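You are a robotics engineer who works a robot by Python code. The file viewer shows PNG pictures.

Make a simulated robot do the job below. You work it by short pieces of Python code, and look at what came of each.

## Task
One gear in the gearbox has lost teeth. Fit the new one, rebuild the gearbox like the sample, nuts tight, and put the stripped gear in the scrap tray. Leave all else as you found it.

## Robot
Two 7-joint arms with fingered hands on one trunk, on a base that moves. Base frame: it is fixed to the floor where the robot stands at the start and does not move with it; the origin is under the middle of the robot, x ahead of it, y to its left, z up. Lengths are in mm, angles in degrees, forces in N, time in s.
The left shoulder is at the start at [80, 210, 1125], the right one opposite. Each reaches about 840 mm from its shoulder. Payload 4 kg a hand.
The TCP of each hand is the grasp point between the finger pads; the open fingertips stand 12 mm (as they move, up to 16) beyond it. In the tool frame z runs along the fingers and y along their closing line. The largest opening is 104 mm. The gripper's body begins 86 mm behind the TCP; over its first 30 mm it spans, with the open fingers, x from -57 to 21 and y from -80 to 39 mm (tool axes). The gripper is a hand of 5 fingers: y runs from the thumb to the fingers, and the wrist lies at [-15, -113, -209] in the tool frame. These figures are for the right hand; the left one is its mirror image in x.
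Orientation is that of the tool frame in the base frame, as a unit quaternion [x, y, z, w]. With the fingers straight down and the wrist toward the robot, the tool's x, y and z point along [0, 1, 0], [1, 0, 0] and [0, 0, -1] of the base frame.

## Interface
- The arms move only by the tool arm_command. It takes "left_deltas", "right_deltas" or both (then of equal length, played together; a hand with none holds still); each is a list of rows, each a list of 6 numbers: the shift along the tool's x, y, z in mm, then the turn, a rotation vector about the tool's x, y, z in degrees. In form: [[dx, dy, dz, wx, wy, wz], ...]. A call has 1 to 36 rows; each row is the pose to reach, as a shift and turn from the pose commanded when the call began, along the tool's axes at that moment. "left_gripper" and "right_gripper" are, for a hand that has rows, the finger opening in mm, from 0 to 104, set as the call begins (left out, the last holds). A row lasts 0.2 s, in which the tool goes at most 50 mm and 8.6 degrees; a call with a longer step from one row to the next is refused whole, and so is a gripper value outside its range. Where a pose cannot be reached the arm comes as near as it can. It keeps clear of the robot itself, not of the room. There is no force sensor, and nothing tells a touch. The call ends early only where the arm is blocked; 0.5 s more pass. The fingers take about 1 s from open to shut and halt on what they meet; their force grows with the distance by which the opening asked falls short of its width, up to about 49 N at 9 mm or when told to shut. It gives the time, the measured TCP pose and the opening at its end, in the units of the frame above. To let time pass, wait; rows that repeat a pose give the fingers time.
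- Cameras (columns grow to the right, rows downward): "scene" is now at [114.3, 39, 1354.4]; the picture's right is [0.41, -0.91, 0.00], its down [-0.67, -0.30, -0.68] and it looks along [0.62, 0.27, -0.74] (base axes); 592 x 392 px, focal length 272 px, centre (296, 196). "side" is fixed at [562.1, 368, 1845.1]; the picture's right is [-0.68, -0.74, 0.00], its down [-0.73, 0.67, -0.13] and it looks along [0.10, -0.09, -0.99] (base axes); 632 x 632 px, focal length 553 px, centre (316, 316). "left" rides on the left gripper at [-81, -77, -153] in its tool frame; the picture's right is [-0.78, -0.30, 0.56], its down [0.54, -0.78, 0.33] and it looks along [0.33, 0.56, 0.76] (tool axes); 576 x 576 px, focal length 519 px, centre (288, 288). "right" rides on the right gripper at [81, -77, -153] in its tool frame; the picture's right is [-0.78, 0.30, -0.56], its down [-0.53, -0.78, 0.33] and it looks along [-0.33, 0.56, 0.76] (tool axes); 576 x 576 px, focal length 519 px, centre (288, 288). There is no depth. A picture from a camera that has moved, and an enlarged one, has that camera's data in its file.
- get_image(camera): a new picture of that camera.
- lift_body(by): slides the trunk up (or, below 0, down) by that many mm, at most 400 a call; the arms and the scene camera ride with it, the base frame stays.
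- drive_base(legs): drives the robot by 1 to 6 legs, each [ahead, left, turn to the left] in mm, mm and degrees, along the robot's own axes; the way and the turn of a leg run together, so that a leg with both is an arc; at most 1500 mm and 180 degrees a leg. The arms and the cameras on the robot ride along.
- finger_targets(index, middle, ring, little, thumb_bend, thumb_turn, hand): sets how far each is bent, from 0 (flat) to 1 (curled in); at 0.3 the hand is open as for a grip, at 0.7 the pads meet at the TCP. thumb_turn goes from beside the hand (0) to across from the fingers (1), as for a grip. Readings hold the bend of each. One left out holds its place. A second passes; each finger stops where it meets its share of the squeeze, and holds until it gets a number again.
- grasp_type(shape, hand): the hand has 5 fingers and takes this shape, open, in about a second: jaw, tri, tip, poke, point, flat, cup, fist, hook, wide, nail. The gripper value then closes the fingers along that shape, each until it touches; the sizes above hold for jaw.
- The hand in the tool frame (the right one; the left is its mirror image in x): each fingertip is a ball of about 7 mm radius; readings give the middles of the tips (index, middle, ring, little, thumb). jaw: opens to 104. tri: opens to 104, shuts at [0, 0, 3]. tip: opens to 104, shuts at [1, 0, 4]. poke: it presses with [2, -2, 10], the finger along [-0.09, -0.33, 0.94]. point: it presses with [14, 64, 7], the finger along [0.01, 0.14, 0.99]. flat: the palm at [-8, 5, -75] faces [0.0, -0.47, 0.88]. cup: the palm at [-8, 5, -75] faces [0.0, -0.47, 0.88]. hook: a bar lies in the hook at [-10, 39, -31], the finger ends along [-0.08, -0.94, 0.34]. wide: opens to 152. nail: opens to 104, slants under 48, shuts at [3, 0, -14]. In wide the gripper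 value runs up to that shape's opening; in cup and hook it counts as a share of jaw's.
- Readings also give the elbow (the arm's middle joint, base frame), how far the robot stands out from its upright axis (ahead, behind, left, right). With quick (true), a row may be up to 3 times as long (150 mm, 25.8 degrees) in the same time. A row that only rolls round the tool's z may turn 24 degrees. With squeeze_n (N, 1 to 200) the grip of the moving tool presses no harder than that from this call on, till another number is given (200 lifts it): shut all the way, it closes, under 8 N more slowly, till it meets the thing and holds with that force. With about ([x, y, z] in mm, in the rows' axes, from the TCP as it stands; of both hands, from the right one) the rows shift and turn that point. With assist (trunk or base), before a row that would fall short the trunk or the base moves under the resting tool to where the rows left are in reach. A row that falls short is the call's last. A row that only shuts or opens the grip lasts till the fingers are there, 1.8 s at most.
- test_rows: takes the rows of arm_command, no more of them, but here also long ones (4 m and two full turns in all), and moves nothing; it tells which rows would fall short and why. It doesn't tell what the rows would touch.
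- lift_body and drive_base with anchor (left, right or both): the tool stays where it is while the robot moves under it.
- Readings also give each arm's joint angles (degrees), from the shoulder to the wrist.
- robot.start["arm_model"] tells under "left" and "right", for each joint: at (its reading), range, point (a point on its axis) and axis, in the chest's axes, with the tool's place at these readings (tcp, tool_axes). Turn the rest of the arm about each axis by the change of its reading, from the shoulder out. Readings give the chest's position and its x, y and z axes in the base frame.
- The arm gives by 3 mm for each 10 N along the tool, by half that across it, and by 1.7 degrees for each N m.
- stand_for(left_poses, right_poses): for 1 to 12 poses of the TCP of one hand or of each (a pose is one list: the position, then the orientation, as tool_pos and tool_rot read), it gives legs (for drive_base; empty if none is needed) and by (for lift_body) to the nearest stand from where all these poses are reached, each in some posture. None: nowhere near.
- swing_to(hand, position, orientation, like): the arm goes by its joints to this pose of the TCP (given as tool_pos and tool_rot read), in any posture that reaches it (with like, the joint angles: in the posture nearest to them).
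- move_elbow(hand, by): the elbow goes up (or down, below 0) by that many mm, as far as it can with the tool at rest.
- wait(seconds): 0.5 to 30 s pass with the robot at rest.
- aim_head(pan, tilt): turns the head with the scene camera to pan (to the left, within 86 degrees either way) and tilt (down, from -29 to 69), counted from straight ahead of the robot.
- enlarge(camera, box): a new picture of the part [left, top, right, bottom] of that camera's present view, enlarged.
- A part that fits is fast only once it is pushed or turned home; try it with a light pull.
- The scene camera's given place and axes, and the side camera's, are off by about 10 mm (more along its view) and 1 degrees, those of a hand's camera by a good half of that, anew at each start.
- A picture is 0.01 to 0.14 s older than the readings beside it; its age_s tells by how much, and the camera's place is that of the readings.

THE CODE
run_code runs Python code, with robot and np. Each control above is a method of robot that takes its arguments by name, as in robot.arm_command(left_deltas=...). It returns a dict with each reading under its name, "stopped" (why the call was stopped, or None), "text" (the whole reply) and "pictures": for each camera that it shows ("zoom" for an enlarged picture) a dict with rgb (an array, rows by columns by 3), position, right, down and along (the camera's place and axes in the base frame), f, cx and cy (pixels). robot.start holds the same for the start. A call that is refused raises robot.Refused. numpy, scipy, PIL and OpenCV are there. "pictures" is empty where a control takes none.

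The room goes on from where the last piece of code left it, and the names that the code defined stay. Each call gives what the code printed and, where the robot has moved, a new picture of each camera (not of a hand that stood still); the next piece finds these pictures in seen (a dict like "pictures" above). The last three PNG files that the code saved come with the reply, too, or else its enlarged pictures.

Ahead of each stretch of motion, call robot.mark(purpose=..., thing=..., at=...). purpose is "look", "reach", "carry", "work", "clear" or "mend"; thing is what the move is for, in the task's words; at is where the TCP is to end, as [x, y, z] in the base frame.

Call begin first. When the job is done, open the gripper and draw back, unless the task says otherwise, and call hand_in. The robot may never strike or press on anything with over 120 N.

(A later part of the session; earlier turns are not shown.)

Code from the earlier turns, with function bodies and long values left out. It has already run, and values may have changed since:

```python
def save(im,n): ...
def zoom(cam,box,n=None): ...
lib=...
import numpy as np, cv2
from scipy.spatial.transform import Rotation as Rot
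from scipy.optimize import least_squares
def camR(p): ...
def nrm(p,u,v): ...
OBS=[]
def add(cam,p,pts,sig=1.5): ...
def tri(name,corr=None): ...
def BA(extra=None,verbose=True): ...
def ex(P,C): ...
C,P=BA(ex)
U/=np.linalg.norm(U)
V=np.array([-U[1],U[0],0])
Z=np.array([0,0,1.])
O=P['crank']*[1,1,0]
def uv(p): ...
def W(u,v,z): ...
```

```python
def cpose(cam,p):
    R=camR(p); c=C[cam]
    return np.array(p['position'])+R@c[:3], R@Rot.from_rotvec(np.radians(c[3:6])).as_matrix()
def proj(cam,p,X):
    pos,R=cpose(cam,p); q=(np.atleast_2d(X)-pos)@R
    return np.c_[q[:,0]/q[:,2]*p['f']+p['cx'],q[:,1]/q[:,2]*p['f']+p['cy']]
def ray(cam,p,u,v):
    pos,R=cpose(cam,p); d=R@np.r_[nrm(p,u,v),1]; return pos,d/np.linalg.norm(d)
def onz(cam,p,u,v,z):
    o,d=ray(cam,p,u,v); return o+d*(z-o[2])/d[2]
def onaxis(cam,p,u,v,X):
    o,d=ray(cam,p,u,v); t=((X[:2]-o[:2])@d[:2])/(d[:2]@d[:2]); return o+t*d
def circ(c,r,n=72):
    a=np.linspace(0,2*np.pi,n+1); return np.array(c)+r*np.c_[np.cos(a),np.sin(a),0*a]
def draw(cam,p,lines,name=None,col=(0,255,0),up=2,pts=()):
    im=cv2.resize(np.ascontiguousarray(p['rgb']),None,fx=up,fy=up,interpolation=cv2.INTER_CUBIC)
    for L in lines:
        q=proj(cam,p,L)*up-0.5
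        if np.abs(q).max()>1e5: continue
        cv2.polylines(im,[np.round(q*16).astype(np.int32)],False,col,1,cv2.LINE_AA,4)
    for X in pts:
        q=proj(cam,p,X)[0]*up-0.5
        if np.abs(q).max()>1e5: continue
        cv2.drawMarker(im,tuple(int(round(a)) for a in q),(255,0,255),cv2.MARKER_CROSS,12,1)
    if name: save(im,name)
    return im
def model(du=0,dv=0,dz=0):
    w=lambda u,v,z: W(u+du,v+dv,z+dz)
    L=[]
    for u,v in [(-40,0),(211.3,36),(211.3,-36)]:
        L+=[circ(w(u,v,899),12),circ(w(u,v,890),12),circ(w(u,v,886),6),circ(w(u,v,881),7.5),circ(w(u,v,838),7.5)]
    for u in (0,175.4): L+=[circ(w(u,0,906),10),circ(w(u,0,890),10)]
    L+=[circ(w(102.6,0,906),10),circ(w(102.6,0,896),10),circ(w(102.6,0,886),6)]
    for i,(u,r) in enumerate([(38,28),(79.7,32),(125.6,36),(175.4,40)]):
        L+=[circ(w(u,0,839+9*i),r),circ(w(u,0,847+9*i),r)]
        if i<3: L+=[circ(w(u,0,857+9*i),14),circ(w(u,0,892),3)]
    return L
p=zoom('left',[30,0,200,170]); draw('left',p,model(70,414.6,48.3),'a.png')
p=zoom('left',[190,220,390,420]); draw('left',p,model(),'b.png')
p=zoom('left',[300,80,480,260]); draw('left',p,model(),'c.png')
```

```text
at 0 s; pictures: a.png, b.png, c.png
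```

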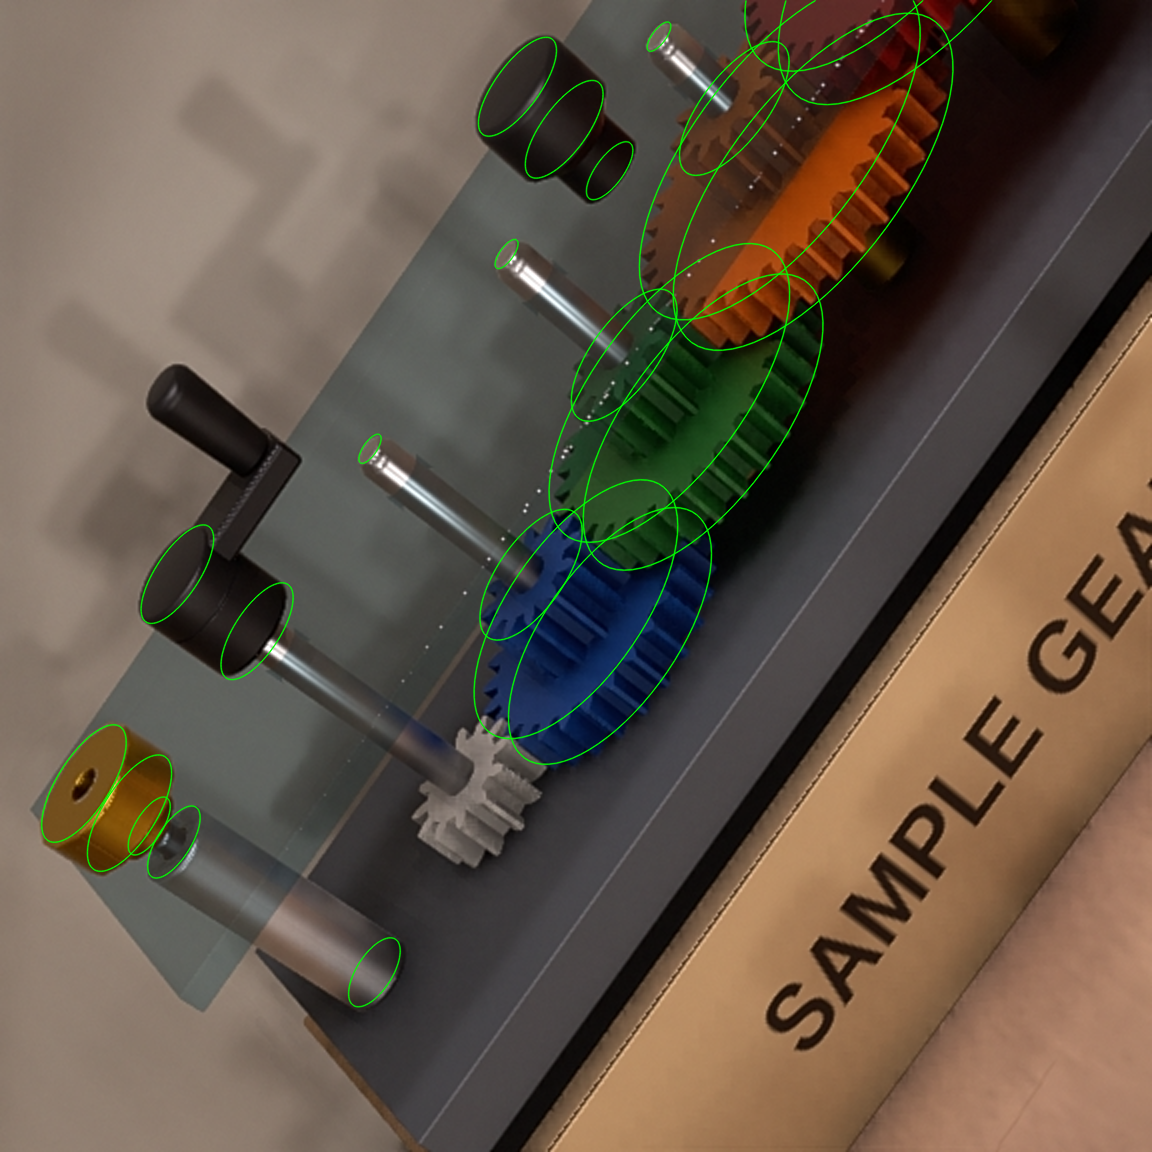

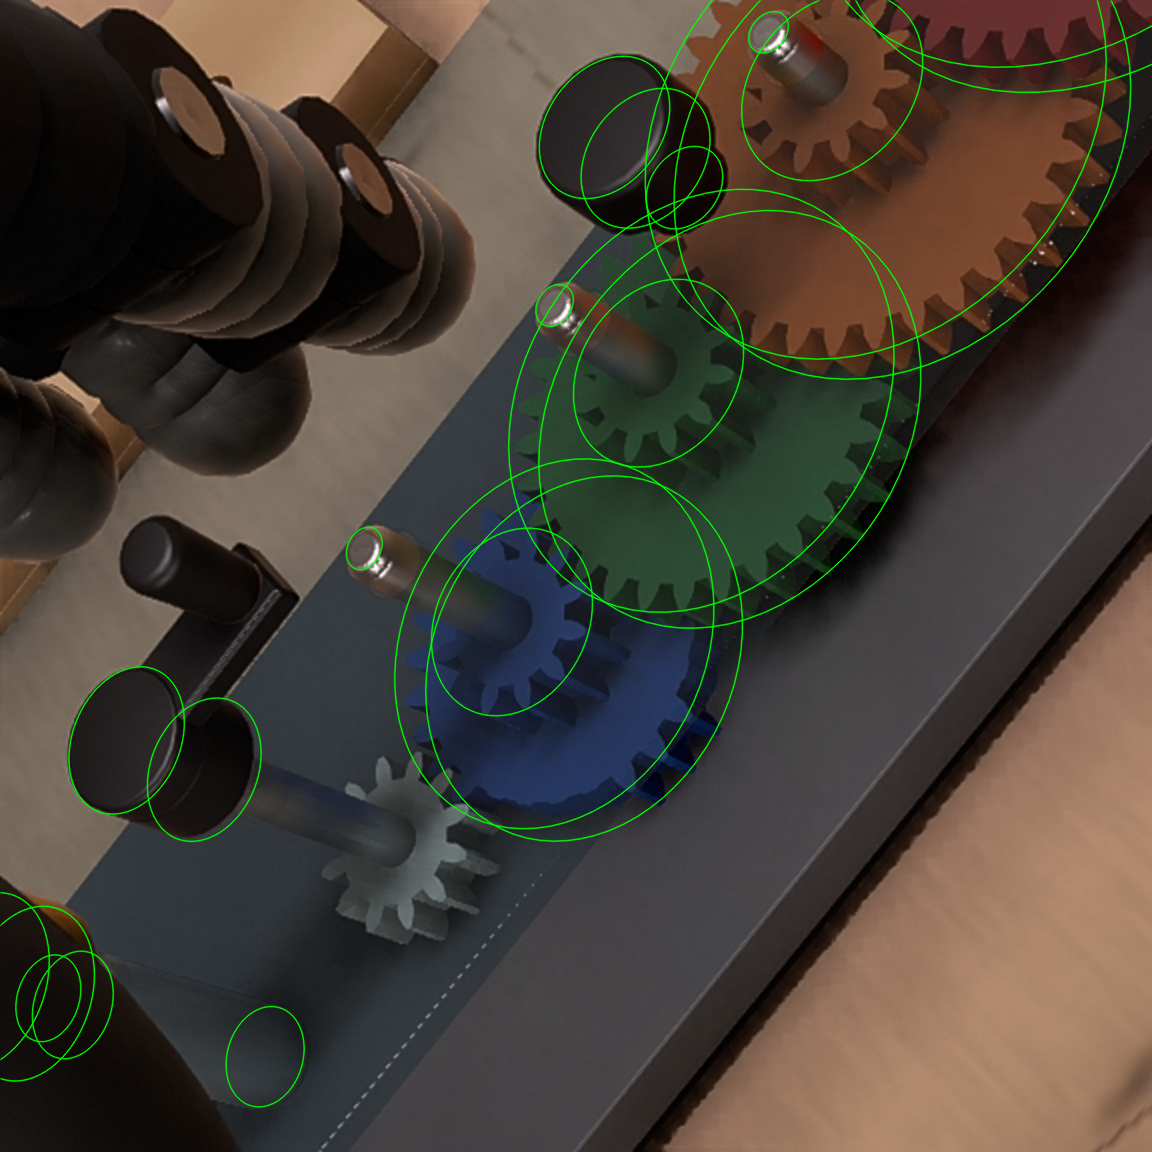

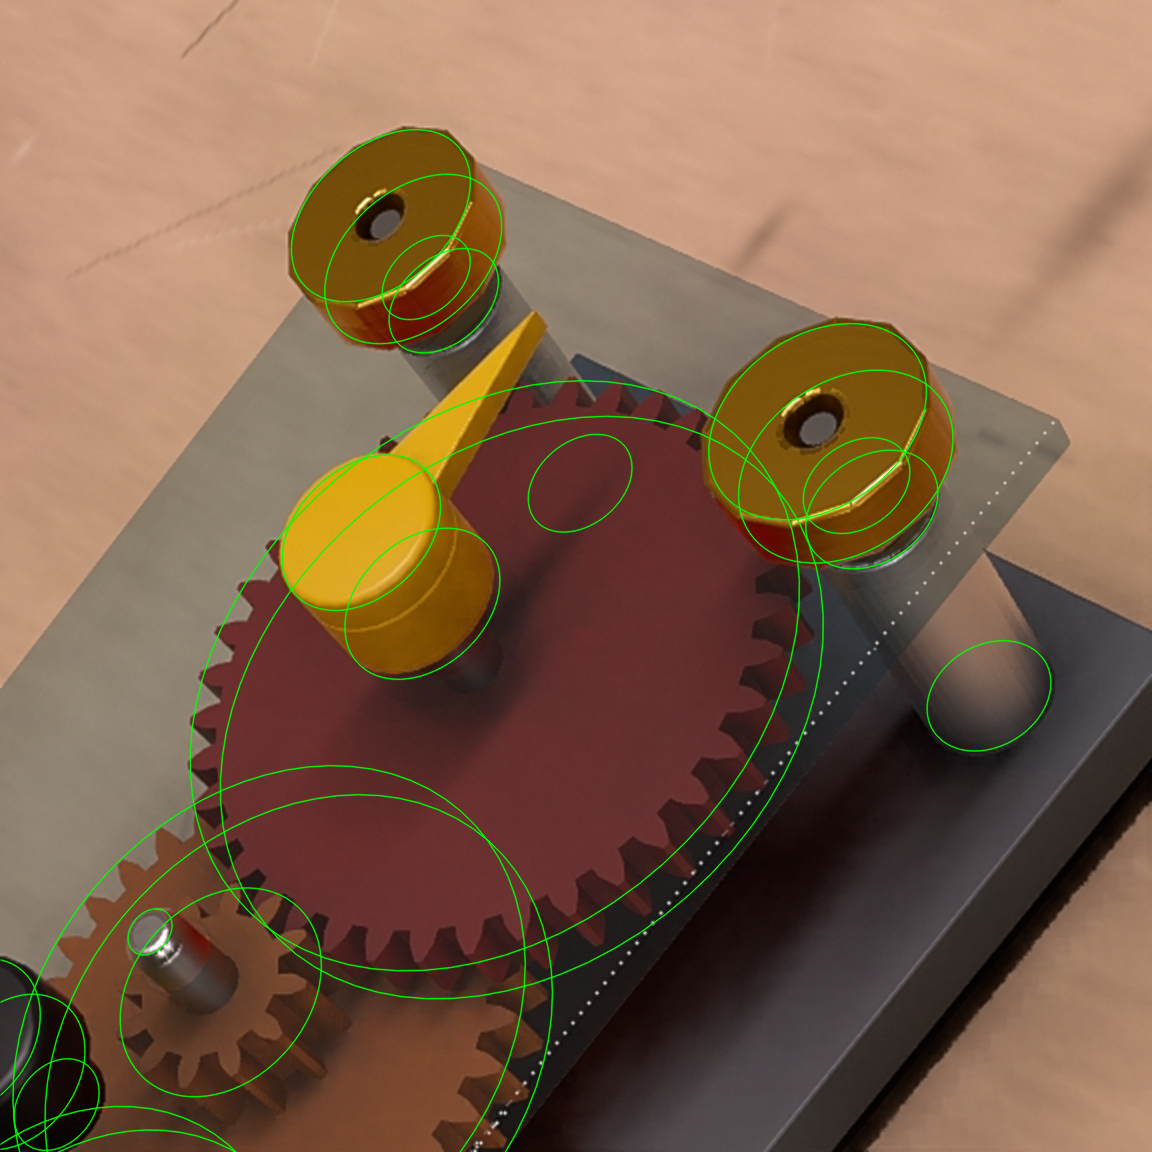

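```python
ps=robot.start['pictures']['side']; pc=robot.start['pictures']['scene']
ZT=819
for n,px in dict(corner=(304,621),edge=(578,3),backL=(3,470),sensor=(242,288),bat=(293,232),motor2=(200,240),poster1=(250,243),poster2=(352,65),block=(190,255),block2=(116,403)).items():
    print(n,uv(onz('side',ps,*px,ZT)))
print('origin',uv(np.array([0,0,0.])))
print('base front z=250',[onz('side',ps,*px,250) for px in [(448,405),(452,478),(500,360)]])
print('shelf', [uv(onz('scene',pc,*px,z)) for px in [(200,287),(300,291)] for z in (200,300,400)], 'leg',uv(onz('scene',pc,210,321,0)))
AM=robot.start['arm_model']
def fk(hand,q,full=False):
    m=AM[hand]; R=np.eye(3); t=np.zeros(3); pts=[];axs=[]
    for i in range(7):
        a=np.array(m['axis'][i]);a/=np.linalg.norm(a); p=np.array(m['point'][i])
        pts.append(R@p+t); axs.append(R@a)
        Ri=Rot.from_rotvec(a*np.radians(q[i]-m['at'][i])).as_matrix()
        t=t+R@(p-Ri@p); R=R@Ri
    T=np.array(m['tool_axes']).T
    if full: return R@np.array(m['tcp'])+t,R@T,np.array(pts),np.array(axs)
    return R@np.array(m['tcp'])+t,R@T
def Rdown(yaw):  # yaw = heading of tool y (thumb->fingers)
    c,s=np.cos(np.radians(yaw)),np.sin(np.radians(yaw))
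    return np.array([[-s,c,0],[c,s,0],[0,0,-1.]])
def ik(hand,pos,R,q0,it=60):
    m=AM[hand]; lo,hi=np.array(m['range']).T; q=np.array(q0,float); mid=(lo+hi)/2
    for k in range(it):
        p,Rc,pts,axs=fk(hand,q,True)
        e=np.r_[(pos-p)/300,Rot.from_matrix(R@Rc.T).as_rotvec()]
        J=np.vstack([np.cross(axs,p-pts).T/300,axs.T])
        s=(q-mid)/(hi-lo)*2
        g=-s**5*0.3
        Jp=J.T@np.linalg.inv(J@J.T+1e-3*np.eye(6))
        dq=Jp@e+((np.eye(7)-Jp@J)@g if k<it-10 else 0)
        dq*=min(1,0.3/max(1e-9,np.abs(dq).max()))
        q=np.clip(q+np.degrees(dq),lo+1,hi-1)
    p,Rc=fk(hand,q)
    return q,np.linalg.norm(p-pos),np.degrees(Rot.from_matrix(R@Rc.T).magnitude())
def yawrange(hand,pos):
    q0,e1,e2=ik(hand,pos,Rdown(0),AM[hand]['at'])
    if e1>2 or e2>1: return None
    out=[]
    for sg in(-1,1):
        q=q0;y=0
        while abs(y)<270:
            qn,e1,e2=ik(hand,pos,Rdown(y+15*sg),q,20)
            if e1>2 or e2>1: break
            q=qn;y+=15*sg
        out.append(y)
    return out,np.round(q0)
for lift in (100,200,300):
  for x in (420,480):
    for y in (50,200,350):
        print(lift,x,y,yawrange('left',np.array([x,y,895-1124.5-lift])))
```

```text
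corner [-190.37 -110.23  819.  ]
edge [1107.11 -103.72  819.  ]
backL [-193.15  495.57  819.  ]
sensor [294.11 251.01 819.  ]
bat [433.48 210.89 819.  ]
motor2 [343.36 365.21 819.  ]
poster1 [378.93 275.92 819.  ]
poster2 [792.34 252.75 819.  ]
block [308.99 369.2  819.  ]
block2 [  1.7  365.89 819.  ]
origin [ 314.45 -622.02    0.  ]
base front z=250 [array([281.77, 129.14, 250.  ]), array([129.83, 262.48, 250.  ]), array([271.89, -70.26, 250.  ])]
shelf [array([-140.86,   11.17,  200.  ]), array([-101.42,  -32.63,  300.  ]), array([-61.99, -76.44, 400.  ]), array([301.8 ,   5.41, 200.  ]), array([302.8, -37.9, 300. ]), array([303.79, -81.2 , 400.  ])] leg [-125.79  -67.17    0.  ]
100 420 50 ([-240, 30], array([ 30.,  24., -74., 114.,  -4., -94.,  47.]))
100 420 200 ([-225, 45], array([ 81.,  29., -96., 121.,  14., -82.,  27.]))
100 420 350 ([-180, 225], array([ 60.,  12., -28., 112.,  23., -89., -24.]))
100 480 50 ([-210, 30], array([ 29.,  44., -79., 103.,  13., -88.,  59.]))
100 480 200 ([-195, 60], array([ 59.,  29., -72., 110.,  15., -82.,  23.]))
100 480 350 ([-180, 210], array([ 65.,  25., -46., 101.,  28., -81., -11.]))
200 420 50 ([-225, 75], array([ 58.,   4., -94., 102., -18., -71.,  38.]))
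200 420 200 ([-210, 75], array([  76.,   51., -121.,  109.,   10.,  -57.,   61.]))
200 420 350 ([-180, 210], array([ 54.,   1., -20., 100.,  21., -71., -36.]))
200 480 50 ([-195, 150], array([ 24.,  17., -62.,  91.,  -8., -71.,  42.]))
200 480 200 ([-195, 180], array([ 51.,   5., -53.,  98.,   3., -64.,   3.]))
200 480 350 ([-165, 195], array([ 57.,  13., -34.,  90.,  22., -66., -24.]))
300 420 50 ([-195, 150], array([  56.,   16., -106.,   84.,  -17.,  -58.,   60.]))
300 420 200 ([-195, 180], array([ 50., -14., -38.,  91.,   2., -44., -17.]))
300 420 350 ([-165, 195], array([ 53.,  -1., -18.,  83.,  25., -53., -45.]))
300 480 50 ([-30, 45], array([ 95., -29., -89.,  74., -31., -39.,   3.]))
300 480 200 ([-135, 150], array([ 53.,   3., -54.,  81.,   2., -45.,   1.]))
300 480 350 ([-90, 150], array([ 58.,  11., -36.,  73.,  25., -49., -31.]))
at 0 s; pictures: none, as the robot has not moved
```

```python
ST=dict(robot.start)
LOG=[]
def upd(r):
    global ST
    ST={k:v for k,v in r.items()}
    LOG.append({k:v for k,v in r.items() if k not in('pictures','text')})
    if r.get('stopped'): print('STOPPED:',r['stopped'])
    return r
def meas(h): return np.array(ST[h+'_tool_pos'],float),Rot.from_quat(ST[h+'_tool_rot']).as_matrix()
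tgt=W(170,-455,0); d=tgt[:2]-np.array(ST['robot x, y, heading'][:2]); th=np.radians(22)
c,s=np.cos(th/2),np.sin(th/2); leg=np.array([[c,s],[-s,c]])@d/np.sinc(th/2/np.pi)
print(tgt,leg)
robot.mark(purpose='reach',thing='gearbox',at=[float(a) for a in W(85,-36,1210)])
r=upd(robot.lift_body(by=200))
r=upd(robot.drive_base(legs=[[float(leg[0]),float(leg[1]),22]]))
r=upd(robot.aim_head(pan=0,tilt=58))
print(r['text'])
```

```text
[100.89 196.43   0.  ] [138.17 170.89]
time_s: 6.5
left_tool_pos: [256.7, 694.4, 1236.7]
left_tool_rot: [0.555, 0.832, -0.002, 0.0]
left_gripper_width: 103.6
left_shape: jaw
left_bend: [0.3, 0.3, 0.3, 0.3, 0.3, 0.97]
left_fingertips: [[-5.5, 58.1, 2.9], [10.5, 58.8, 3.7], [27.8, 59.9, 0.3], [43.0, 57.8, -19.2], [0.2, -59.0, 2.5]]
left_joint angles: [85.3, 64.9, -31.3, 116.7, 76.3, -115.5, 7.7]
left_elbow: [3.8, 662.9, 1183.5]
right_tool_pos: [456.3, 429.2, 1209.5]
right_tool_rot: [0.555, 0.832, -0.002, 0.0]
right_gripper_width: 103.8
right_shape: jaw
right_bend: [0.3, 0.3, 0.3, 0.3, 0.3, 0.97]
right_fingertips: [[6.0, 58.1, 3.2], [-11.1, 58.8, 4.3], [-28.0, 59.5, 0.3], [-42.9, 57.2, -19.0], [0.6, -59.5, 1.6]]
right_joint angles: [-64.2, 58.3, 17.2, 96.6, -48.6, -115.5, 14.9]
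right_elbow: [264.8, 269.0, 1151.6]
trunk travel left (down, up): [-699.0, 141.0]
robot x, y, heading: [102.9, 191.5, 22.5]
stands out: [496.0, 270.0, 544.0, 296.0]
chest position: [102.5, 195.4, 1322.5]
chest axes: [[0.9234, 0.3839, -0.0017], [-0.3839, 0.9234, -0.0021], [0.0008, 0.0026, 1.0]]
head pan, tilt: [-0.1, 58.0]
at 7 s; pictures: scene, right, left, side
```

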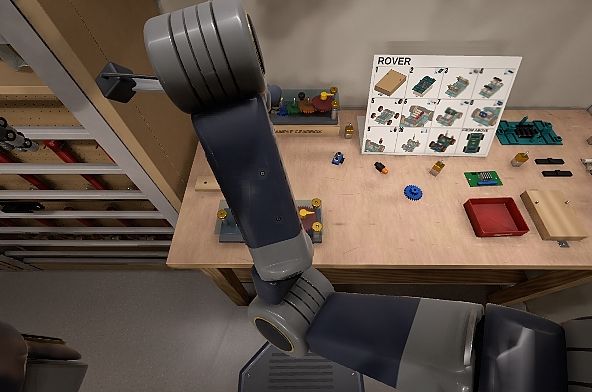

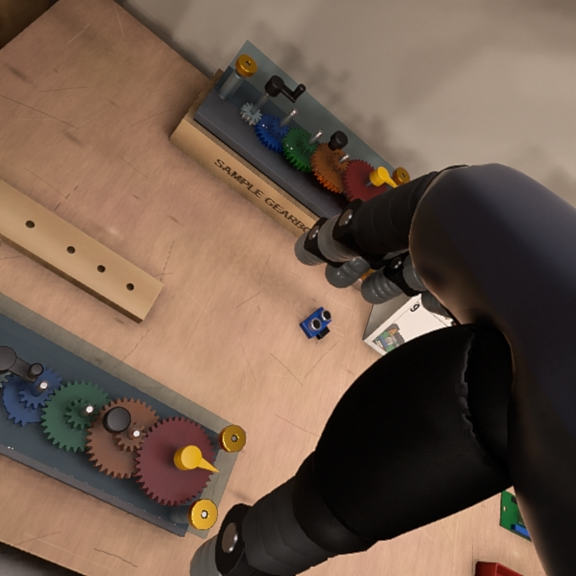

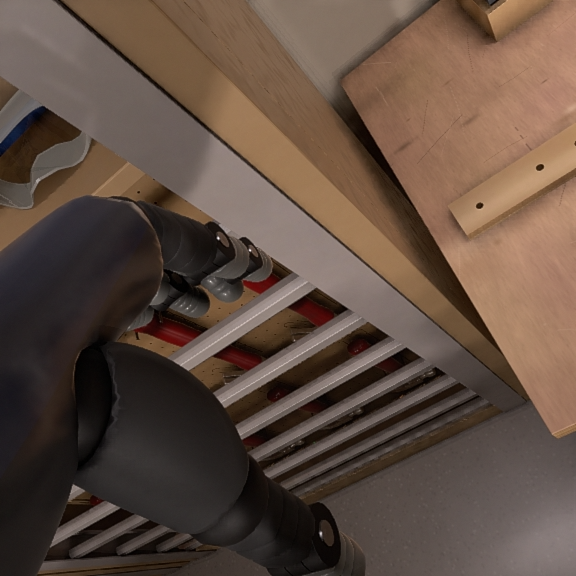

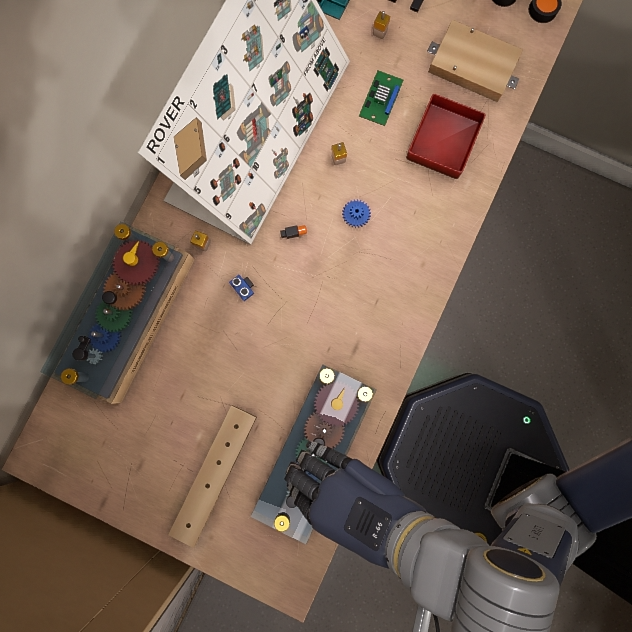

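```python
SZ={'left':(576,576),'right':(576,576),'side':(632,632),'scene':(592,392)}
def zoomat(cam,X,half=48,base=None):
    p0=base or robot.get_image(camera=cam)['pictures'][cam]
    u,v=proj(cam,p0,X)[0]; w,h=SZ[cam]; hv=half*h/w
    l=int(round(np.clip(u-half,0,w-2*half))); t=int(round(np.clip(v-hv,0,h-2*hv)))
    return zoom(cam,[l,t,int(l+2*half),int(round(t+2*hv))])
MON={}
def montage(cam,items,name,T=150,cols=6,mag=1.0):
    # items: name -> (point, circle radius); tiles centred on the prediction
    p0=robot.get_image(camera=cam)['pictures'][cam]; tiles=[]; w,h=SZ[cam]
    for n,(X,r) in items.items():
        u,v=proj(cam,p0,X)[0]
        if not(3<u<w-3 and 3<v<h-3): continue
        p=zoomat(cam,X,48,p0); c=proj(cam,p,X)[0]
        M=np.array([[mag,0,T/2-0.5-(c[0]-0.5)*mag],[0,mag,T/2-0.5-(c[1]-0.5)*mag]])
        t=cv2.warpAffine(np.ascontiguousarray(p['rgb']),M,(T,T),flags=cv2.INTER_CUBIC)
        t=(255*(t/255.)**0.7).astype(np.uint8)
        q=(proj(cam,p,circ(X,r))-c)*mag+T/2-0.5
        for a in q[::3]: cv2.circle(t,tuple(np.round(a*16).astype(int)),10,(0,255,0),-1,cv2.LINE_AA,4)
        cv2.drawMarker(t,(T//2,T//2),(255,0,255),cv2.MARKER_CROSS,7,1)
        cv2.putText(t,n,(2,12),0,0.45,(255,255,255),1)
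        MON[(cam,n)]=(p,c,mag); tiles.append(t)
    while len(tiles)%cols: tiles.append(np.zeros((T,T,3),np.uint8))
    save(np.vstack([np.hstack(tiles[i:i+cols]) for i in range(0,len(tiles),cols)]),name)
def fix(cam,d,sig=1.5):
    for n,(du,dv) in d.items():
        p,c,mag=MON[(cam,n)]; add(cam,p,{n:(c[0]+du/mag,c[1]+dv/mag)},sig)
RAD=dict(nA=3,nB=3,nC=3,sB=2.5,sG=2.5,sO=2.5,knob=10,ptr=10,crank=10,handle=4,h1=4,h2=4,h3=4,h5=4,S_nA=3,S_nB=3,S_sB=2.5,S_sG=2.5,S_crank=10,S_ptr=10,S_knob=10,new=4,motor1=2,S_nC=3,pcb_hole=3)
def items(ns): return {n:(P[n],RAD.get(n,2)) for n in ns}
montage('right',items(['nB','nC','sB','sG','sO','knob','ptr','handle','h1','h2','h3','S_nA','S_nB','S_sB','S_sG','S_crank','S_ptr','S_knob']),'a.png',T=200)
montage('scene',items(['nA','nB','nC','ptr','h5','S_nB','S_nC','S_ptr','S_knob','new','motor1','pcb_hole']),'b.png',T=200,mag=2)
montage('left',items(['h5','rkNL','rkFL']),'c.png',T=200,cols=3)
```

```text
at 7 s; pictures: a.png, b.png, c.png
```

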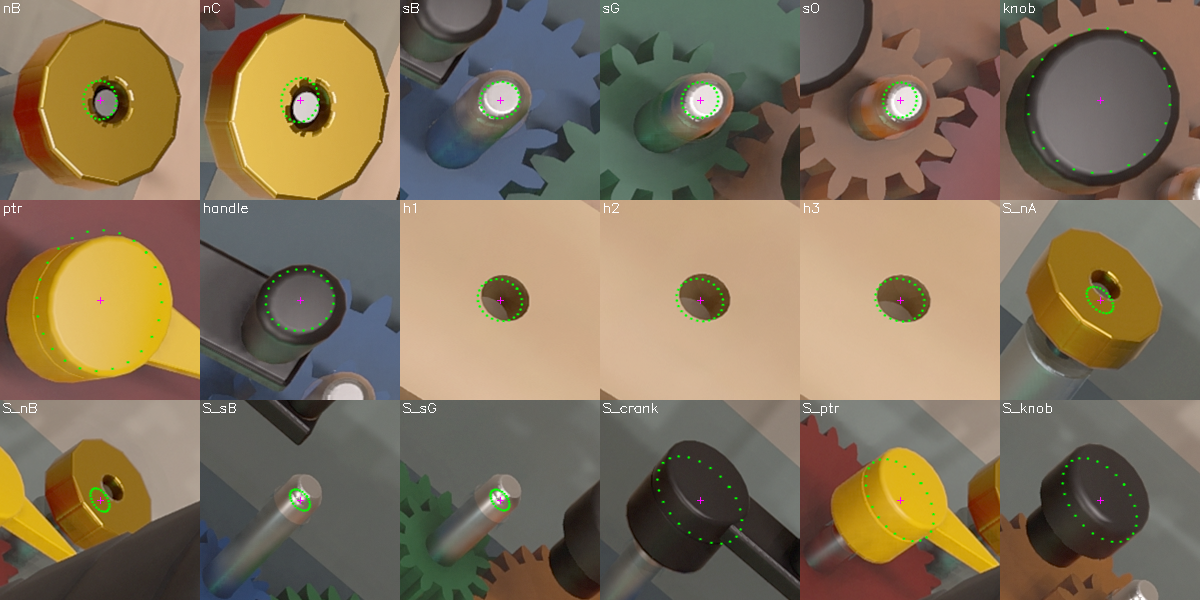

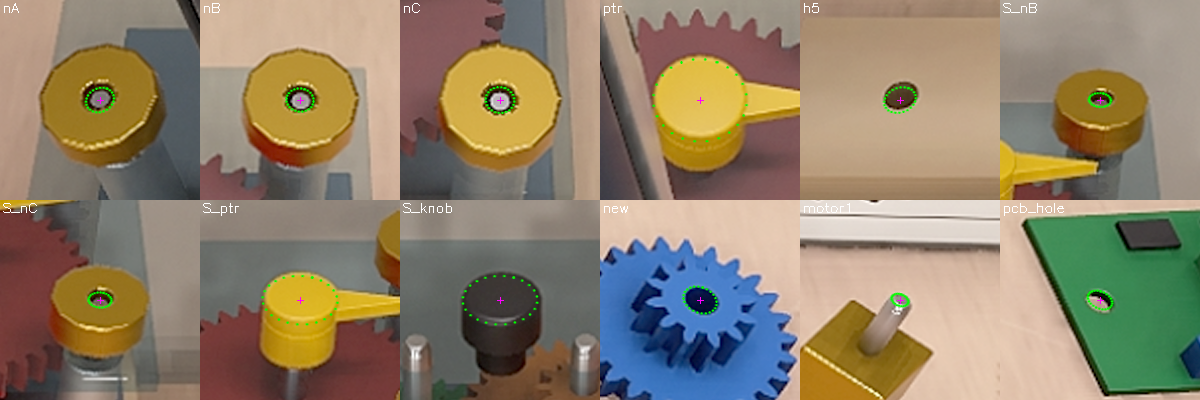

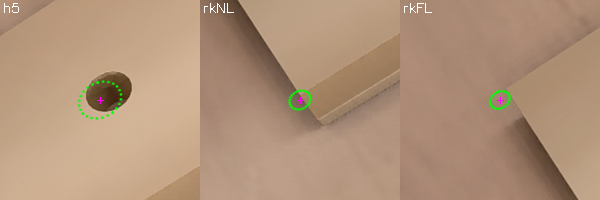

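```python
fix('right',dict(nB=(9,2),nC=(10,5),sB=(2,-1),sG=(3,0),sO=(4,1),knob=(7,4),ptr=(10,4),handle=(2,0),h1=(5,-2),h2=(5,-3),h3=(4,-2),S_nA=(5,-16),S_nB=(12,-12),S_sB=(7,-13),S_sG=(8,-13),S_crank=(7,-15),S_ptr=(10,-12),S_knob=(9,-14)))
fix('scene',dict(nA=(-1,-2),nB=(-1,-2),nC=(0,-1),ptr=(0,-3),h5=(1,-4),S_nB=(0,-1),S_nC=(0,-2),S_ptr=(0,-2),S_knob=(1,-2),new=(1,0),motor1=(0,0),pcb_hole=(1,0)),1.0)
fix('left',dict(h5=(8,-9),rkNL=(4,-7),rkFL=(6,-9)))
OBS=[o for o in OBS if o['name'] not in('bpNR',)]
from scipy.sparse import lil_matrix
def BA(extra=None,verbose=True,vp=0.3,vr=0.06):
    cnt={}
    for o in OBS: cnt.setdefault(o['name'],set()).add((o['cam'],tuple(np.round(o['pos']/20))))
    names=[n for n in cnt if len(cnt[n])>1 or n in FIXED]
    cams=['scene','side','left','right']
    pri=np.array([[6,6,10,.7,.7,.7],[6,6,10,.7,.7,.7],[3.5,3.5,5,.4,.4,.4],[3.5,3.5,5,.4,.4,.4]])
    idx={n:i for i,n in enumerate(names)}
    obs=[o for o in OBS if o['name'] in idx]
    views={}
    for o in obs: views.setdefault((o['cam'],)+tuple(np.round(o['pos'],1)),len(views))
    vi=np.array([views[(o['cam'],)+tuple(np.round(o['pos'],1))] for o in obs]); ci=np.array([cams.index(o['cam']) for o in obs]); pi=np.array([idx[o['name']] for o in obs])
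    pos=np.array([o['pos'] for o in obs]);RR=np.array([o['R'] for o in obs]);xy=np.array([o['xy'] for o in obs]);sg=np.array([o['sig'] for o in obs])
    nv=len(views);N=len(names)
    x0=np.r_[np.concatenate([C[c] for c in cams]),np.zeros(6*nv),np.concatenate([FIXED[n] if n in FIXED else (P[n] if n in P else tri(n,C)) for n in names])]
    vs=np.array([[vp]*3+[vr]*3]*nv)
    for k,i in views.items():
        if k[0]=='side': vs[i]*=0.01
    for o,i in zip(obs,vi):
        if o['name'] in FIXED: vs[i]=0.001
    def f(x):
        Cc=x[:24].reshape(4,6);Vv=x[24:24+6*nv].reshape(nv,6);Pp=x[24+6*nv:].reshape(N,3)
        c=Cc[ci]+Vv[vi]
        q=np.einsum('nji,nj->ni',RR,Pp[pi]-pos)-c[:,:3]
        q=Rot.from_rotvec(-np.radians(c[:,3:])).apply(q)
        r=[((q[:,:2]/q[:,2:]-xy)/sg[:,None]).ravel(),(Cc/pri).ravel(),(Vv/vs).ravel()]
        PP={n:Pp[i] for n,i in idx.items()}
        for n in FIXED:
            if n in PP: r.append((PP[n]-FIXED[n])/0.3)
        if extra: r.append(np.array(extra(PP,None)))
        return np.concatenate(r)
    s=least_squares(f,x0,loss='soft_l1',f_scale=2,x_scale='jac',max_nfev=30)
    x=s.x; Cn={c:x[6*i:6*i+6] for i,c in enumerate(cams)}; Pn=dict(P); Pn.update({n:x[24+6*nv+3*i:27+6*nv+3*i] for n,i in idx.items()})
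    cov=np.linalg.pinv(s.jac.T@s.jac); sd=np.sqrt(np.diag(cov))
    if verbose:
        for i,c in enumerate(cams): print(c,Cn[c],'+-',sd[6*i:6*i+6])
        r=s.fun[:2*len(obs)].reshape(-1,2)
        print('rms',round(np.sqrt((r**2).mean()),2),[(o['cam'],o['name'],np.round(e,1)) for o,e in zip(obs,r) if np.abs(e).max()>2.5],'sd nB',sd[24+6*nv+3*idx['nB']:][:3])
        print('view corr rms',np.sqrt((x[24:24+6*nv].reshape(nv,6)**2).mean(0)))
    return Cn,Pn
FIXED={}
C,P=BA(ex)
for n in ['nA','nB','nC','crank','ptr','knob','sB','sG','sO','h1','h5','new']: print(n,P[n],uv(P[n]))
robot.mark(purpose='reach',thing='pointer on the gearbox',at=[float(a) for a in P['ptr']-[0,0,9]])
r=upd(robot.grasp_type(shape='tri',hand='right'))
print(r['right_fingertips'],r['right_bend'],r['right_gripper_width'],r['right_tool_pos'],r['right_tool_rot'])
```

```text
scene [-7.09 -2.27  7.42  0.32 -0.42  0.63] +- [2.34 2.4  2.76 0.16 0.16 0.13]
side [ 2.47 -6.04 -5.28 -0.14 -0.54  0.19] +- [3.89 3.4  3.2  0.18 0.22 0.17]
left [ 0.62  0.54 -3.85  0.28  0.06 -0.21] +- [2.   2.05 2.65 0.19 0.14 0.13]
right [-0.85 -0.46  7.48 -0.27 -0.28  0.06] +- [2.36 2.07 2.58 0.17 0.18 0.15]
rms 0.5 [('scene', 'rkNR', array([-2.7,  0.3])), ('scene', 'rkFL', array([ 2.6, -0.5]))] sd nB [2.47 2.24 2.85]
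view corr rms [0.05 0.04 0.04 0.02 0.02 0.01]
nA [445.99 562.31 898.59] [-40.3    1.88 898.59]
nB [572.88 341.8  898.55] [211.67  37.12 898.55]
nC [506.31 314.97 898.42] [211.65 -34.66 898.42]
crank [461.19 525.24 905.87] [ -0.24   2.12 905.87]
ptr [526.49 361.75 905.71] [175.81   1.54 905.71]
knob [499.5  429.55 905.46] [102.83   1.87 905.46]
sB [474.81 489.7  890.98] [ 37.82   1.46 890.98]
sG [490.33 451.09 891.  ] [ 79.43   1.41 891.  ]
sO [507.62 408.21 891.03] [125.67   1.42 891.03]
h1 [618.14 522.55 834.92] [ 60.94 146.68 834.92]
h5 [547.56 699.21 834.95] [-129.28  147.27  834.95]
new [762.39  86.99 838.19] [518.85 117.59 838.19]
[[9.4, 58.6, 4.0], [-8.1, 59.0, 3.6], [-26.0, -8.0, -48.5], [-36.8, -9.4, -55.3], [0.6, -59.5, 1.6]] [0.31, 0.3, 0.92, 0.92, 0.3, 0.97] 102.0 [456.2, 428.9, 1209.6] [0.555, 0.832, -0.002, 0.0]
at 7 s; pictures: scene, side
```

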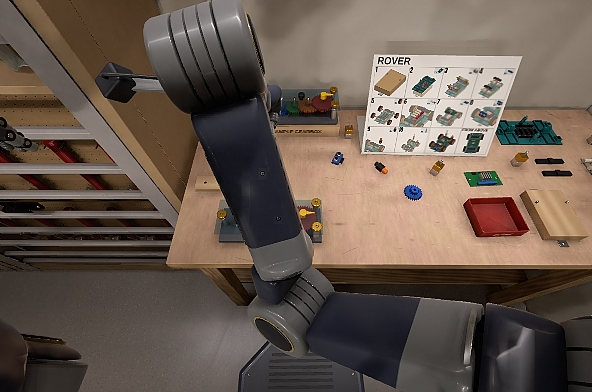

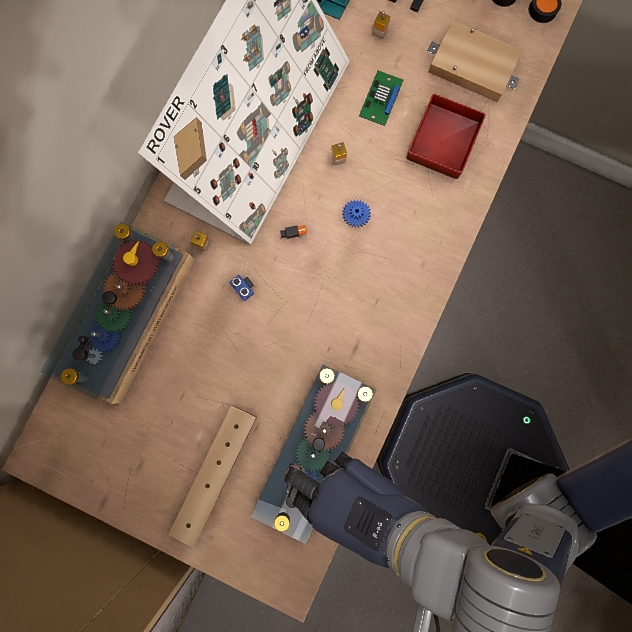

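```python
U=P['nB']+P['nC']-2*P['nA'];U[2]=0;U/=np.linalg.norm(U);V=np.array([-U[1],U[0],0]);O=P['nA']*[1,1,0]+40*U
HD=np.degrees(np.arctan2(V[1],V[0])); print(HD)
def RY(y): return Rdown(HD+y)
def yawof(R): return (np.degrees(np.arctan2(R[1,1],R[0,1]))-HD+180)%360-180
CMD={h:meas(h) for h in('left','right')}
def plan(h,wps,blend=30,acc=22,wmax=8.0,start=None):
    # wps: (pos, R, mm per row)
    p0,R0=start or CMD[h]; Ps=[p0]+[np.array(w[0],float) for w in wps]; Rs=[R0]+[w[1] for w in wps]; vs=[w[2] for w in wps]; n=len(wps)
    rv=[Rot.from_matrix(Rs[i+1]@Rs[i].T).as_rotvec() for i in range(n)]
    L=[max(np.linalg.norm(Ps[i+1]-Ps[i]),np.degrees(np.linalg.norm(rv[i]))*vs[i]/wmax,1e-6) for i in range(n)]
    S=np.r_[0,np.cumsum(L)]; s=np.linspace(0,S[-1],1200)
    def raw(t):
        i=min(n-1,np.searchsorted(S,t,side='right')-1); a=(t-S[i])/L[i]
        return Ps[i]+a*(Ps[i+1]-Ps[i]),i,a
    def pose(t):
        p,i,a=raw(t); R=Rot.from_rotvec(rv[i]*a).as_matrix()@Rs[i]
        for k in range(1,n):
            b=min(blend if np.isscalar(blend) else blend[k-1],0.5*L[k-1],0.5*L[k])
            if b>0 and abs(t-S[k])<b:
                x=(t-S[k]+b)/(2*b); p=(1-x)**2*raw(S[k]-b)[0]+2*x*(1-x)*Ps[k]+x*x*raw(S[k]+b)[0]
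                R=Rot.from_rotvec(-rv[k-1]*b/L[k-1]*(1-x)**2+rv[k]*b/L[k]*x*x).as_matrix()@Rs[k]
        return p,R
    v=np.array([vs[raw(t)[1]] for t in s],float); ds=s[1]-s[0]; v[0]=min(v[0],6); v[-1]=min(v[-1],3)
    for i in range(1,len(s)): v[i]=min(v[i],np.sqrt(v[i-1]**2+2*acc*ds))
    for i in range(len(s)-2,-1,-1): v[i]=min(v[i],np.sqrt(v[i+1]**2+2*acc*ds))
    T=np.r_[0,np.cumsum(ds*2/(v[1:]+v[:-1]))]; N=max(1,int(np.ceil(T[-1]-1e-6)))
    return [pose(np.interp(T[-1]*(k+1)/N,T,s)) for k in range(N)]
def rows(h,poses):
    p0,R0=CMD[h]
    return [[float(a) for a in np.r_[R0.T@(p-p0),np.degrees(Rot.from_matrix(R0.T@R).as_rotvec())]] for p,R in poses]
def report(h):
    p,R=meas(h); pc,Rc=CMD[h]
    print(h,'t',ST['time_s'],'uvz',uv(p),'yaw %.1f'%yawof(R),'err',uv(p)-uv(pc),np.degrees(Rot.from_matrix(R@Rc.T).as_rotvec())@np.array([U,V,Z]).T,'w',ST[h+'_gripper_width'])
def play(d,grip={},quiet=False,**kw):
    n=max(len(x) for x in d.values()); a={}
    for h,ps in d.items():
        ps=list(ps)+[ps[-1]]*(n-len(ps)); a[h+'_deltas']=rows(h,ps)
        if grip.get(h) is not None: a[h+'_gripper']=float(grip[h])
    r=upd(robot.arm_command(**a,**kw))
    for h,ps in d.items():
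        CMD[h]=ps[-1] if not r['stopped'] else meas(h)
        if not quiet or r['stopped']: report(h)
    return r
def go(h,wps,grip=None,blend=30,quiet=False,**kw): return play({h:plan(h,wps,blend)},{h:grip},quiet,**kw)
def hold(h,grip=None,n=1,quiet=False,**kw): return play({h:[CMD[h]]*n},{h:grip},quiet,**kw)
def tips(h): return np.array(ST[h+'_fingertips'])[[0,1,4]]
def mark(pur,thing,at): robot.mark(purpose=pur,thing=thing,at=[round(float(a),1) for a in at])
def test(h,poses): 
    r=robot.test_rows(**{h+'_deltas':rows(h,poses)}); return r['text']
hp=P['ptr']+[0,0,40]
ps_=plan('right',[(hp+[0,0,50],RY(0),45),(hp,RY(0),30)])
print(len(ps_),test('right',ps_))
mark('reach','pointer on the gearbox',P['ptr']-[0,0,2])
r=play({'right':ps_},{'right':40})
print(tips('right'),r['right_joint angles'],r['right_elbow'],r['chest position'])
```

```text
21.808709681374378
9 every row is in reach
right fingertips at the last pose, as now bent (base frame): [[577.0, 391.0, 943.0], [585.0, 375.0, 942.0], [529.0, 334.0, 995.0], [532.0, 324.0, 1001.0], [472.0, 339.0, 944.0]]
right t 10.3 uvz [178.58   0.87 945.4 ] yaw -0.0 err [ 2.47  0.64 -0.31] [-0.06  0.09 -0.05] w 38.2
[[  8.2  27.5   3.5]
 [ -8.9  26.3   4.1]
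 [ -0.4 -28.2   2.6]] [-71.8, 17.7, 44.2, 97.7, -28.2, -76.1, 24.5] [236.2, 102.9, 1035.5] [101.9, 192.8, 1324.1]
at 10 s; pictures: scene, right, side
```

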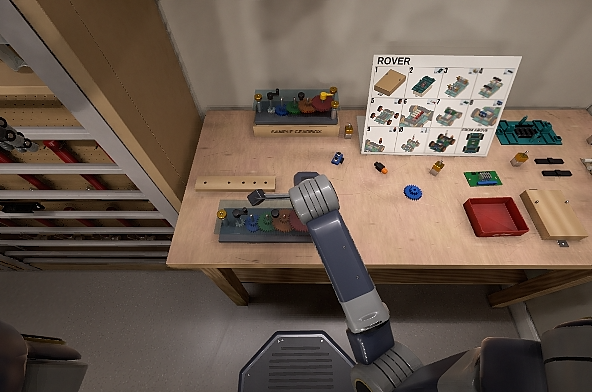

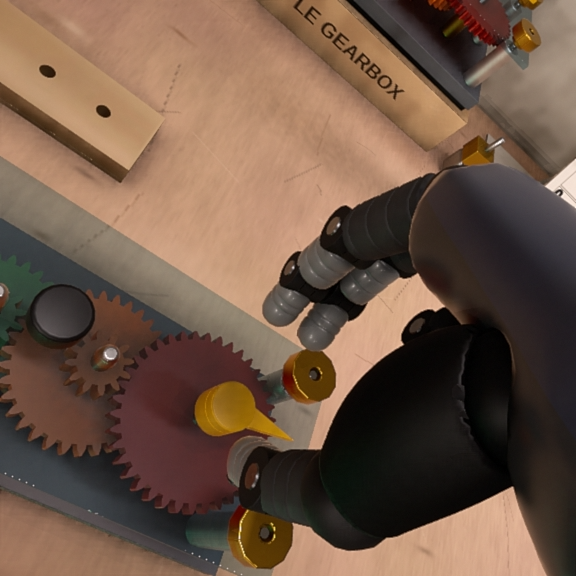

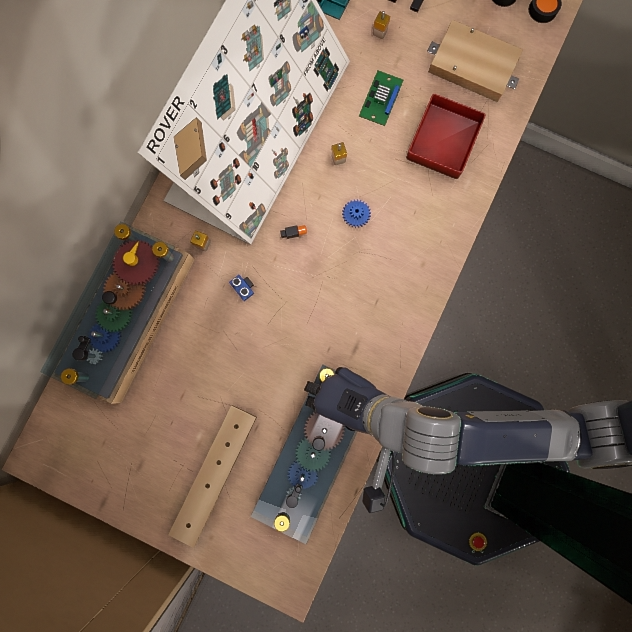

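```python
def sphere_outline(cam,p,X,r):
    pos,_=cpose(cam,p); d=X-pos; d/=np.linalg.norm(d); a=np.cross(d,[0.3,0.5,0.8]);a/=np.linalg.norm(a);b=np.cross(d,a)
    t=np.linspace(0,2*np.pi,61); return X+r*(np.outer(np.cos(t),a)+np.outer(np.sin(t),b))
def tipsW(h):
    p,R=meas(h); return p+tips(h)@R.T
p=zoom('right',[250,270,360,380]); T_=tipsW('right')
draw('right',p,[sphere_outline('right',p,X,7) for X in T_],'a.png',up=1,pts=T_); pz1=p
montage('right',items(['nB','nC','sO','knob','ptr','h1','h2','S_nC']),'b.png',T=280,cols=4)
montage('scene',items(['crank','sB','sG','sO','knob','h1','h2','h3','S_nA','S_crank','S_sB','S_sG']),'c.png',T=160,mag=2)
```

```text
at 10 s; pictures: a.png, b.png, c.png
```

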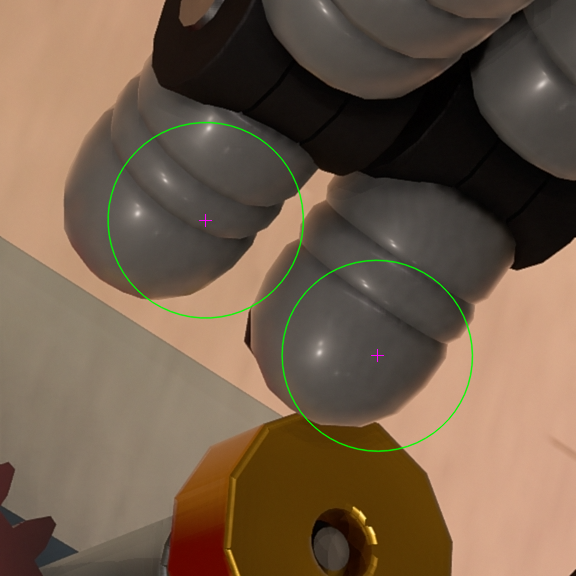

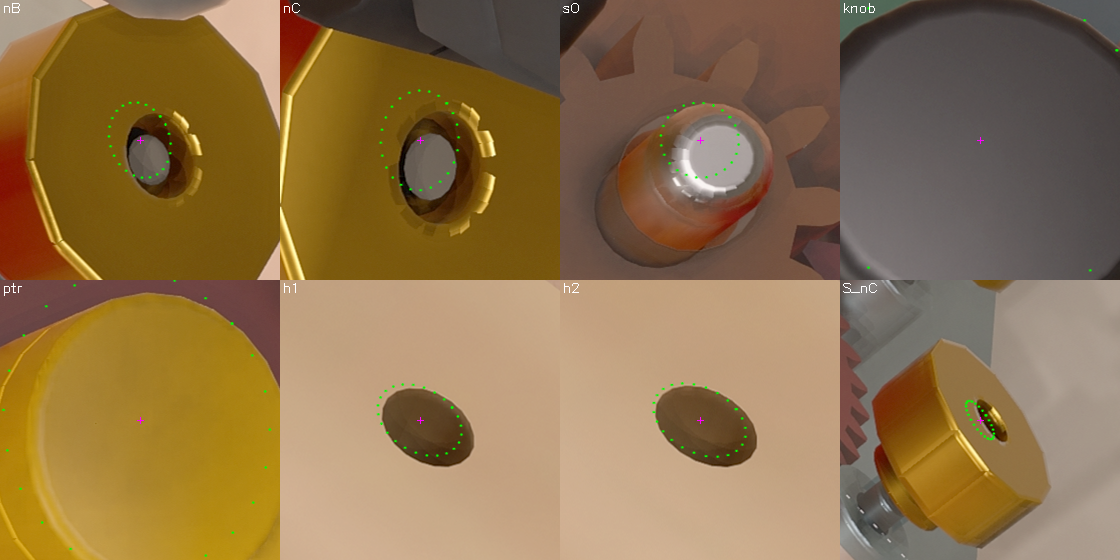

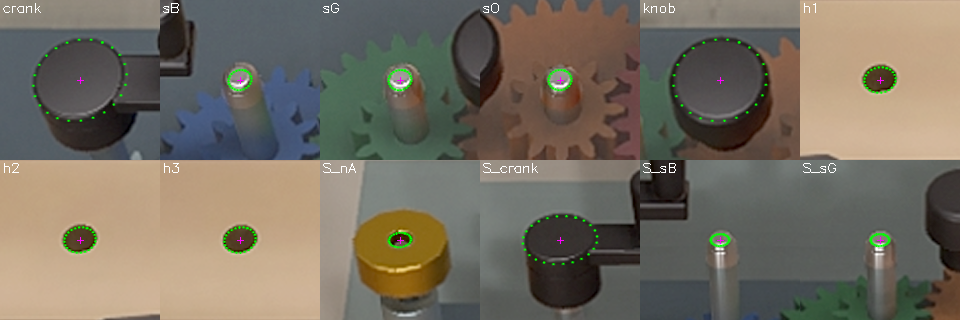

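```python
fix('right',dict(nB=(20,14),nC=(20,29),sO=(21,15),h1=(8,7),h2=(6,6),S_nC=(11,0)),2)
fix('scene',dict(crank=(-1,0),sB=(0,0),sG=(0,0),sO=(0,-1),knob=(0,0),h1=(0,-1),h2=(0,-1),h3=(0,-1),S_nA=(0,-1),S_crank=(0,-1),S_sB=(0,-1),S_sG=(0,-1)),1.0)
FIXED['ti1']=T_[0];FIXED['tm1']=T_[1]
add('right',pz1,dict(ti1=(160,203),tm1=(345,332)),4)
C,P=BA(ex)
def reframe():
    global U,V,O,HD
    U=P['nB']+P['nC']-2*P['nA'];U[2]=0;U/=np.linalg.norm(U);V=np.array([-U[1],U[0],0]);O=P['nA']*[1,1,0]+40*U
    HD=np.degrees(np.arctan2(V[1],V[0]))
reframe()
for n in ['nA','nB','nC','crank','ptr','knob','sB','sG','sO','h1','h5','new']: print(n,P[n],uv(P[n]))
report('right')
p=zoom('right',[170,270,370,470])
draw('right',p,[sphere_outline('right',p,X,7) for X in T_]+[circ(P['ptr'],9.5),circ(P['ptr']-[0,0,16],9.5),circ(P['nB'],12.3)],'a.png',up=1.5,pts=T_)
```

```text
scene [-6.41 -2.86  5.    0.3  -0.19  0.83] +- [1.79 1.42 1.98 0.11 0.13 0.1 ]
side [ 4.12 -8.35 -5.8  -0.13 -0.39  0.46] +- [3.4  2.92 1.93 0.16 0.2  0.13]
left [ 0.75 -1.27 -6.97  0.5   0.23 -0.04] +- [1.18 1.21 1.88 0.15 0.11 0.11]
right [ 1.11  0.1   6.46 -0.5  -0.04  0.26] +- [0.48 0.52 2.13 0.11 0.11 0.11]
rms 0.51 [('scene', 'rkNR', array([-2.7,  0.3])), ('scene', 'rkFL', array([ 2.6, -0.5]))] sd nB [1.38 0.52 1.77]
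view corr rms [0.07 0.09 0.06 0.04 0.02 0.02]
nA [446.56 558.01 902.42] [-40.     0.   902.42]
nB [572.1  337.6  902.42] [211.1   35.94 902.42]
nC [505.27 311.15 902.34] [211.19 -35.94 902.34]
crank [461.6  521.16 909.3 ] [ -0.2    0.48 909.3 ]
ptr [525.95 357.79 909.31] [175.39   0.41 909.31]
knob [499.43 425.56 908.86] [102.61   0.6  908.86]
sB [475.1  485.65 894.44] [ 37.79   0.   894.44]
sG [490.39 447.06 894.48] [ 79.3    0.07 894.48]
sO [507.68 404.16 894.5 ] [125.55   0.42 894.5 ]
h1 [618.05 517.38 838.79] [ 60.71 144.63 838.79]
h5 [548.53 693.91 838.81] [-129.02  144.71  838.81]
new [759.76  82.45 842.23] [517.3  116.91 842.23]
right t 10.3 uvz [174.36   3.02 945.4 ] yaw 0.2 err [ 2.47  0.66 -0.31] [-0.06  0.09 -0.05] w 38.2
at 10 s; pictures: a.png
```

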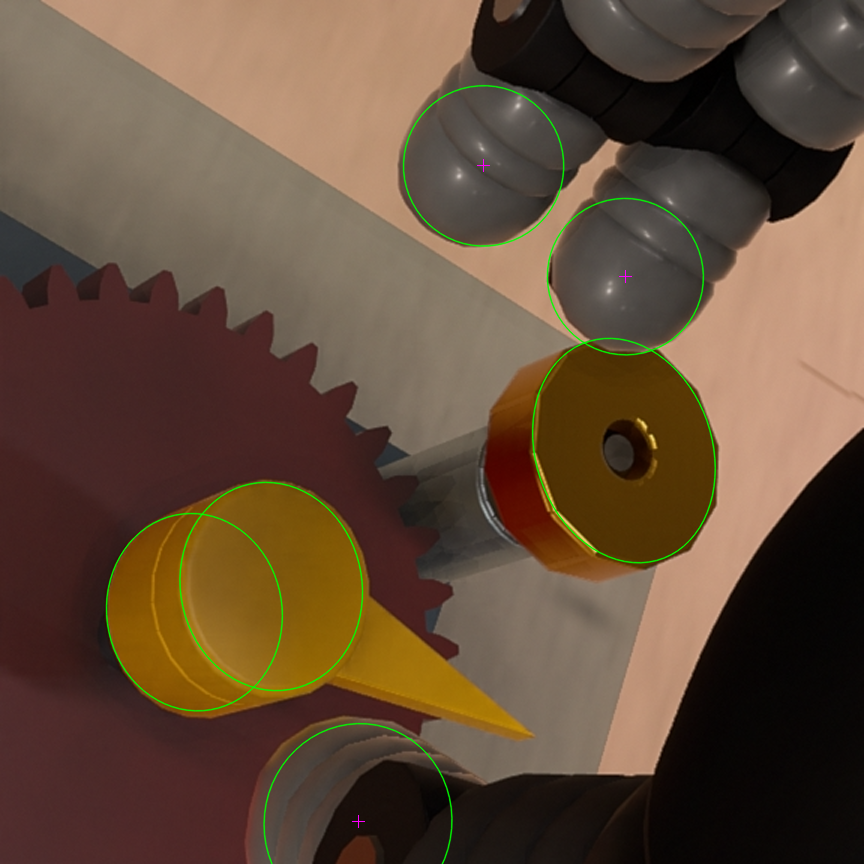

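```python
def sync(h): CMD[h]=meas(h)
sync('right')
gp=W(175.4,0.4,905)
mark('reach','pointer on the gearbox',gp)
r=go('right',[(gp,RY(0),20)],grip=36)
r=hold('right',0,squeeze_n=25)
print(tips('right'))
PK={}; PK['ptr']=(meas('right'),tips('right'))
p=zoom('right',[210,300,370,460]); save(p['rgb'],'a.png')
mark('work','pull the pointer off its shaft',gp+[0,0,8])
r=go('right',[(CMD['right'][0]+[0,0,8],CMD['right'][1],4)])
print(tips('right'))
p=zoom('right',[210,300,370,460]); save(p['rgb'],'b.png')
```

```text
right t 11.2 uvz [174.92  -0.75 905.9 ] yaw 0.2 err [-0.48 -1.15  0.9 ] [-0.06  0.09  0.24] w 34.9
right t 12.9 uvz [174.99  -0.56 906.1 ] yaw 0.2 err [-0.41 -0.96  1.1 ] [-0.06  0.09  0.24] w 10.0
[[  8.9  10.5   4.2]
 [ -8.8  13.1   3.9]
 [  1.1 -14.2   2.8]]
right t 14.0 uvz [174.41   0.96 913.7 ] yaw 0.2 err [-0.99  0.56  0.7 ] [-0.06  0.09  0.24] w 9.8
[[  9.   10.1   4. ]
 [ -9.7  13.6   3.6]
 [ -0.6 -12.7   3.4]]
at 14 s; pictures: scene, right, side, a.png, b.png
```

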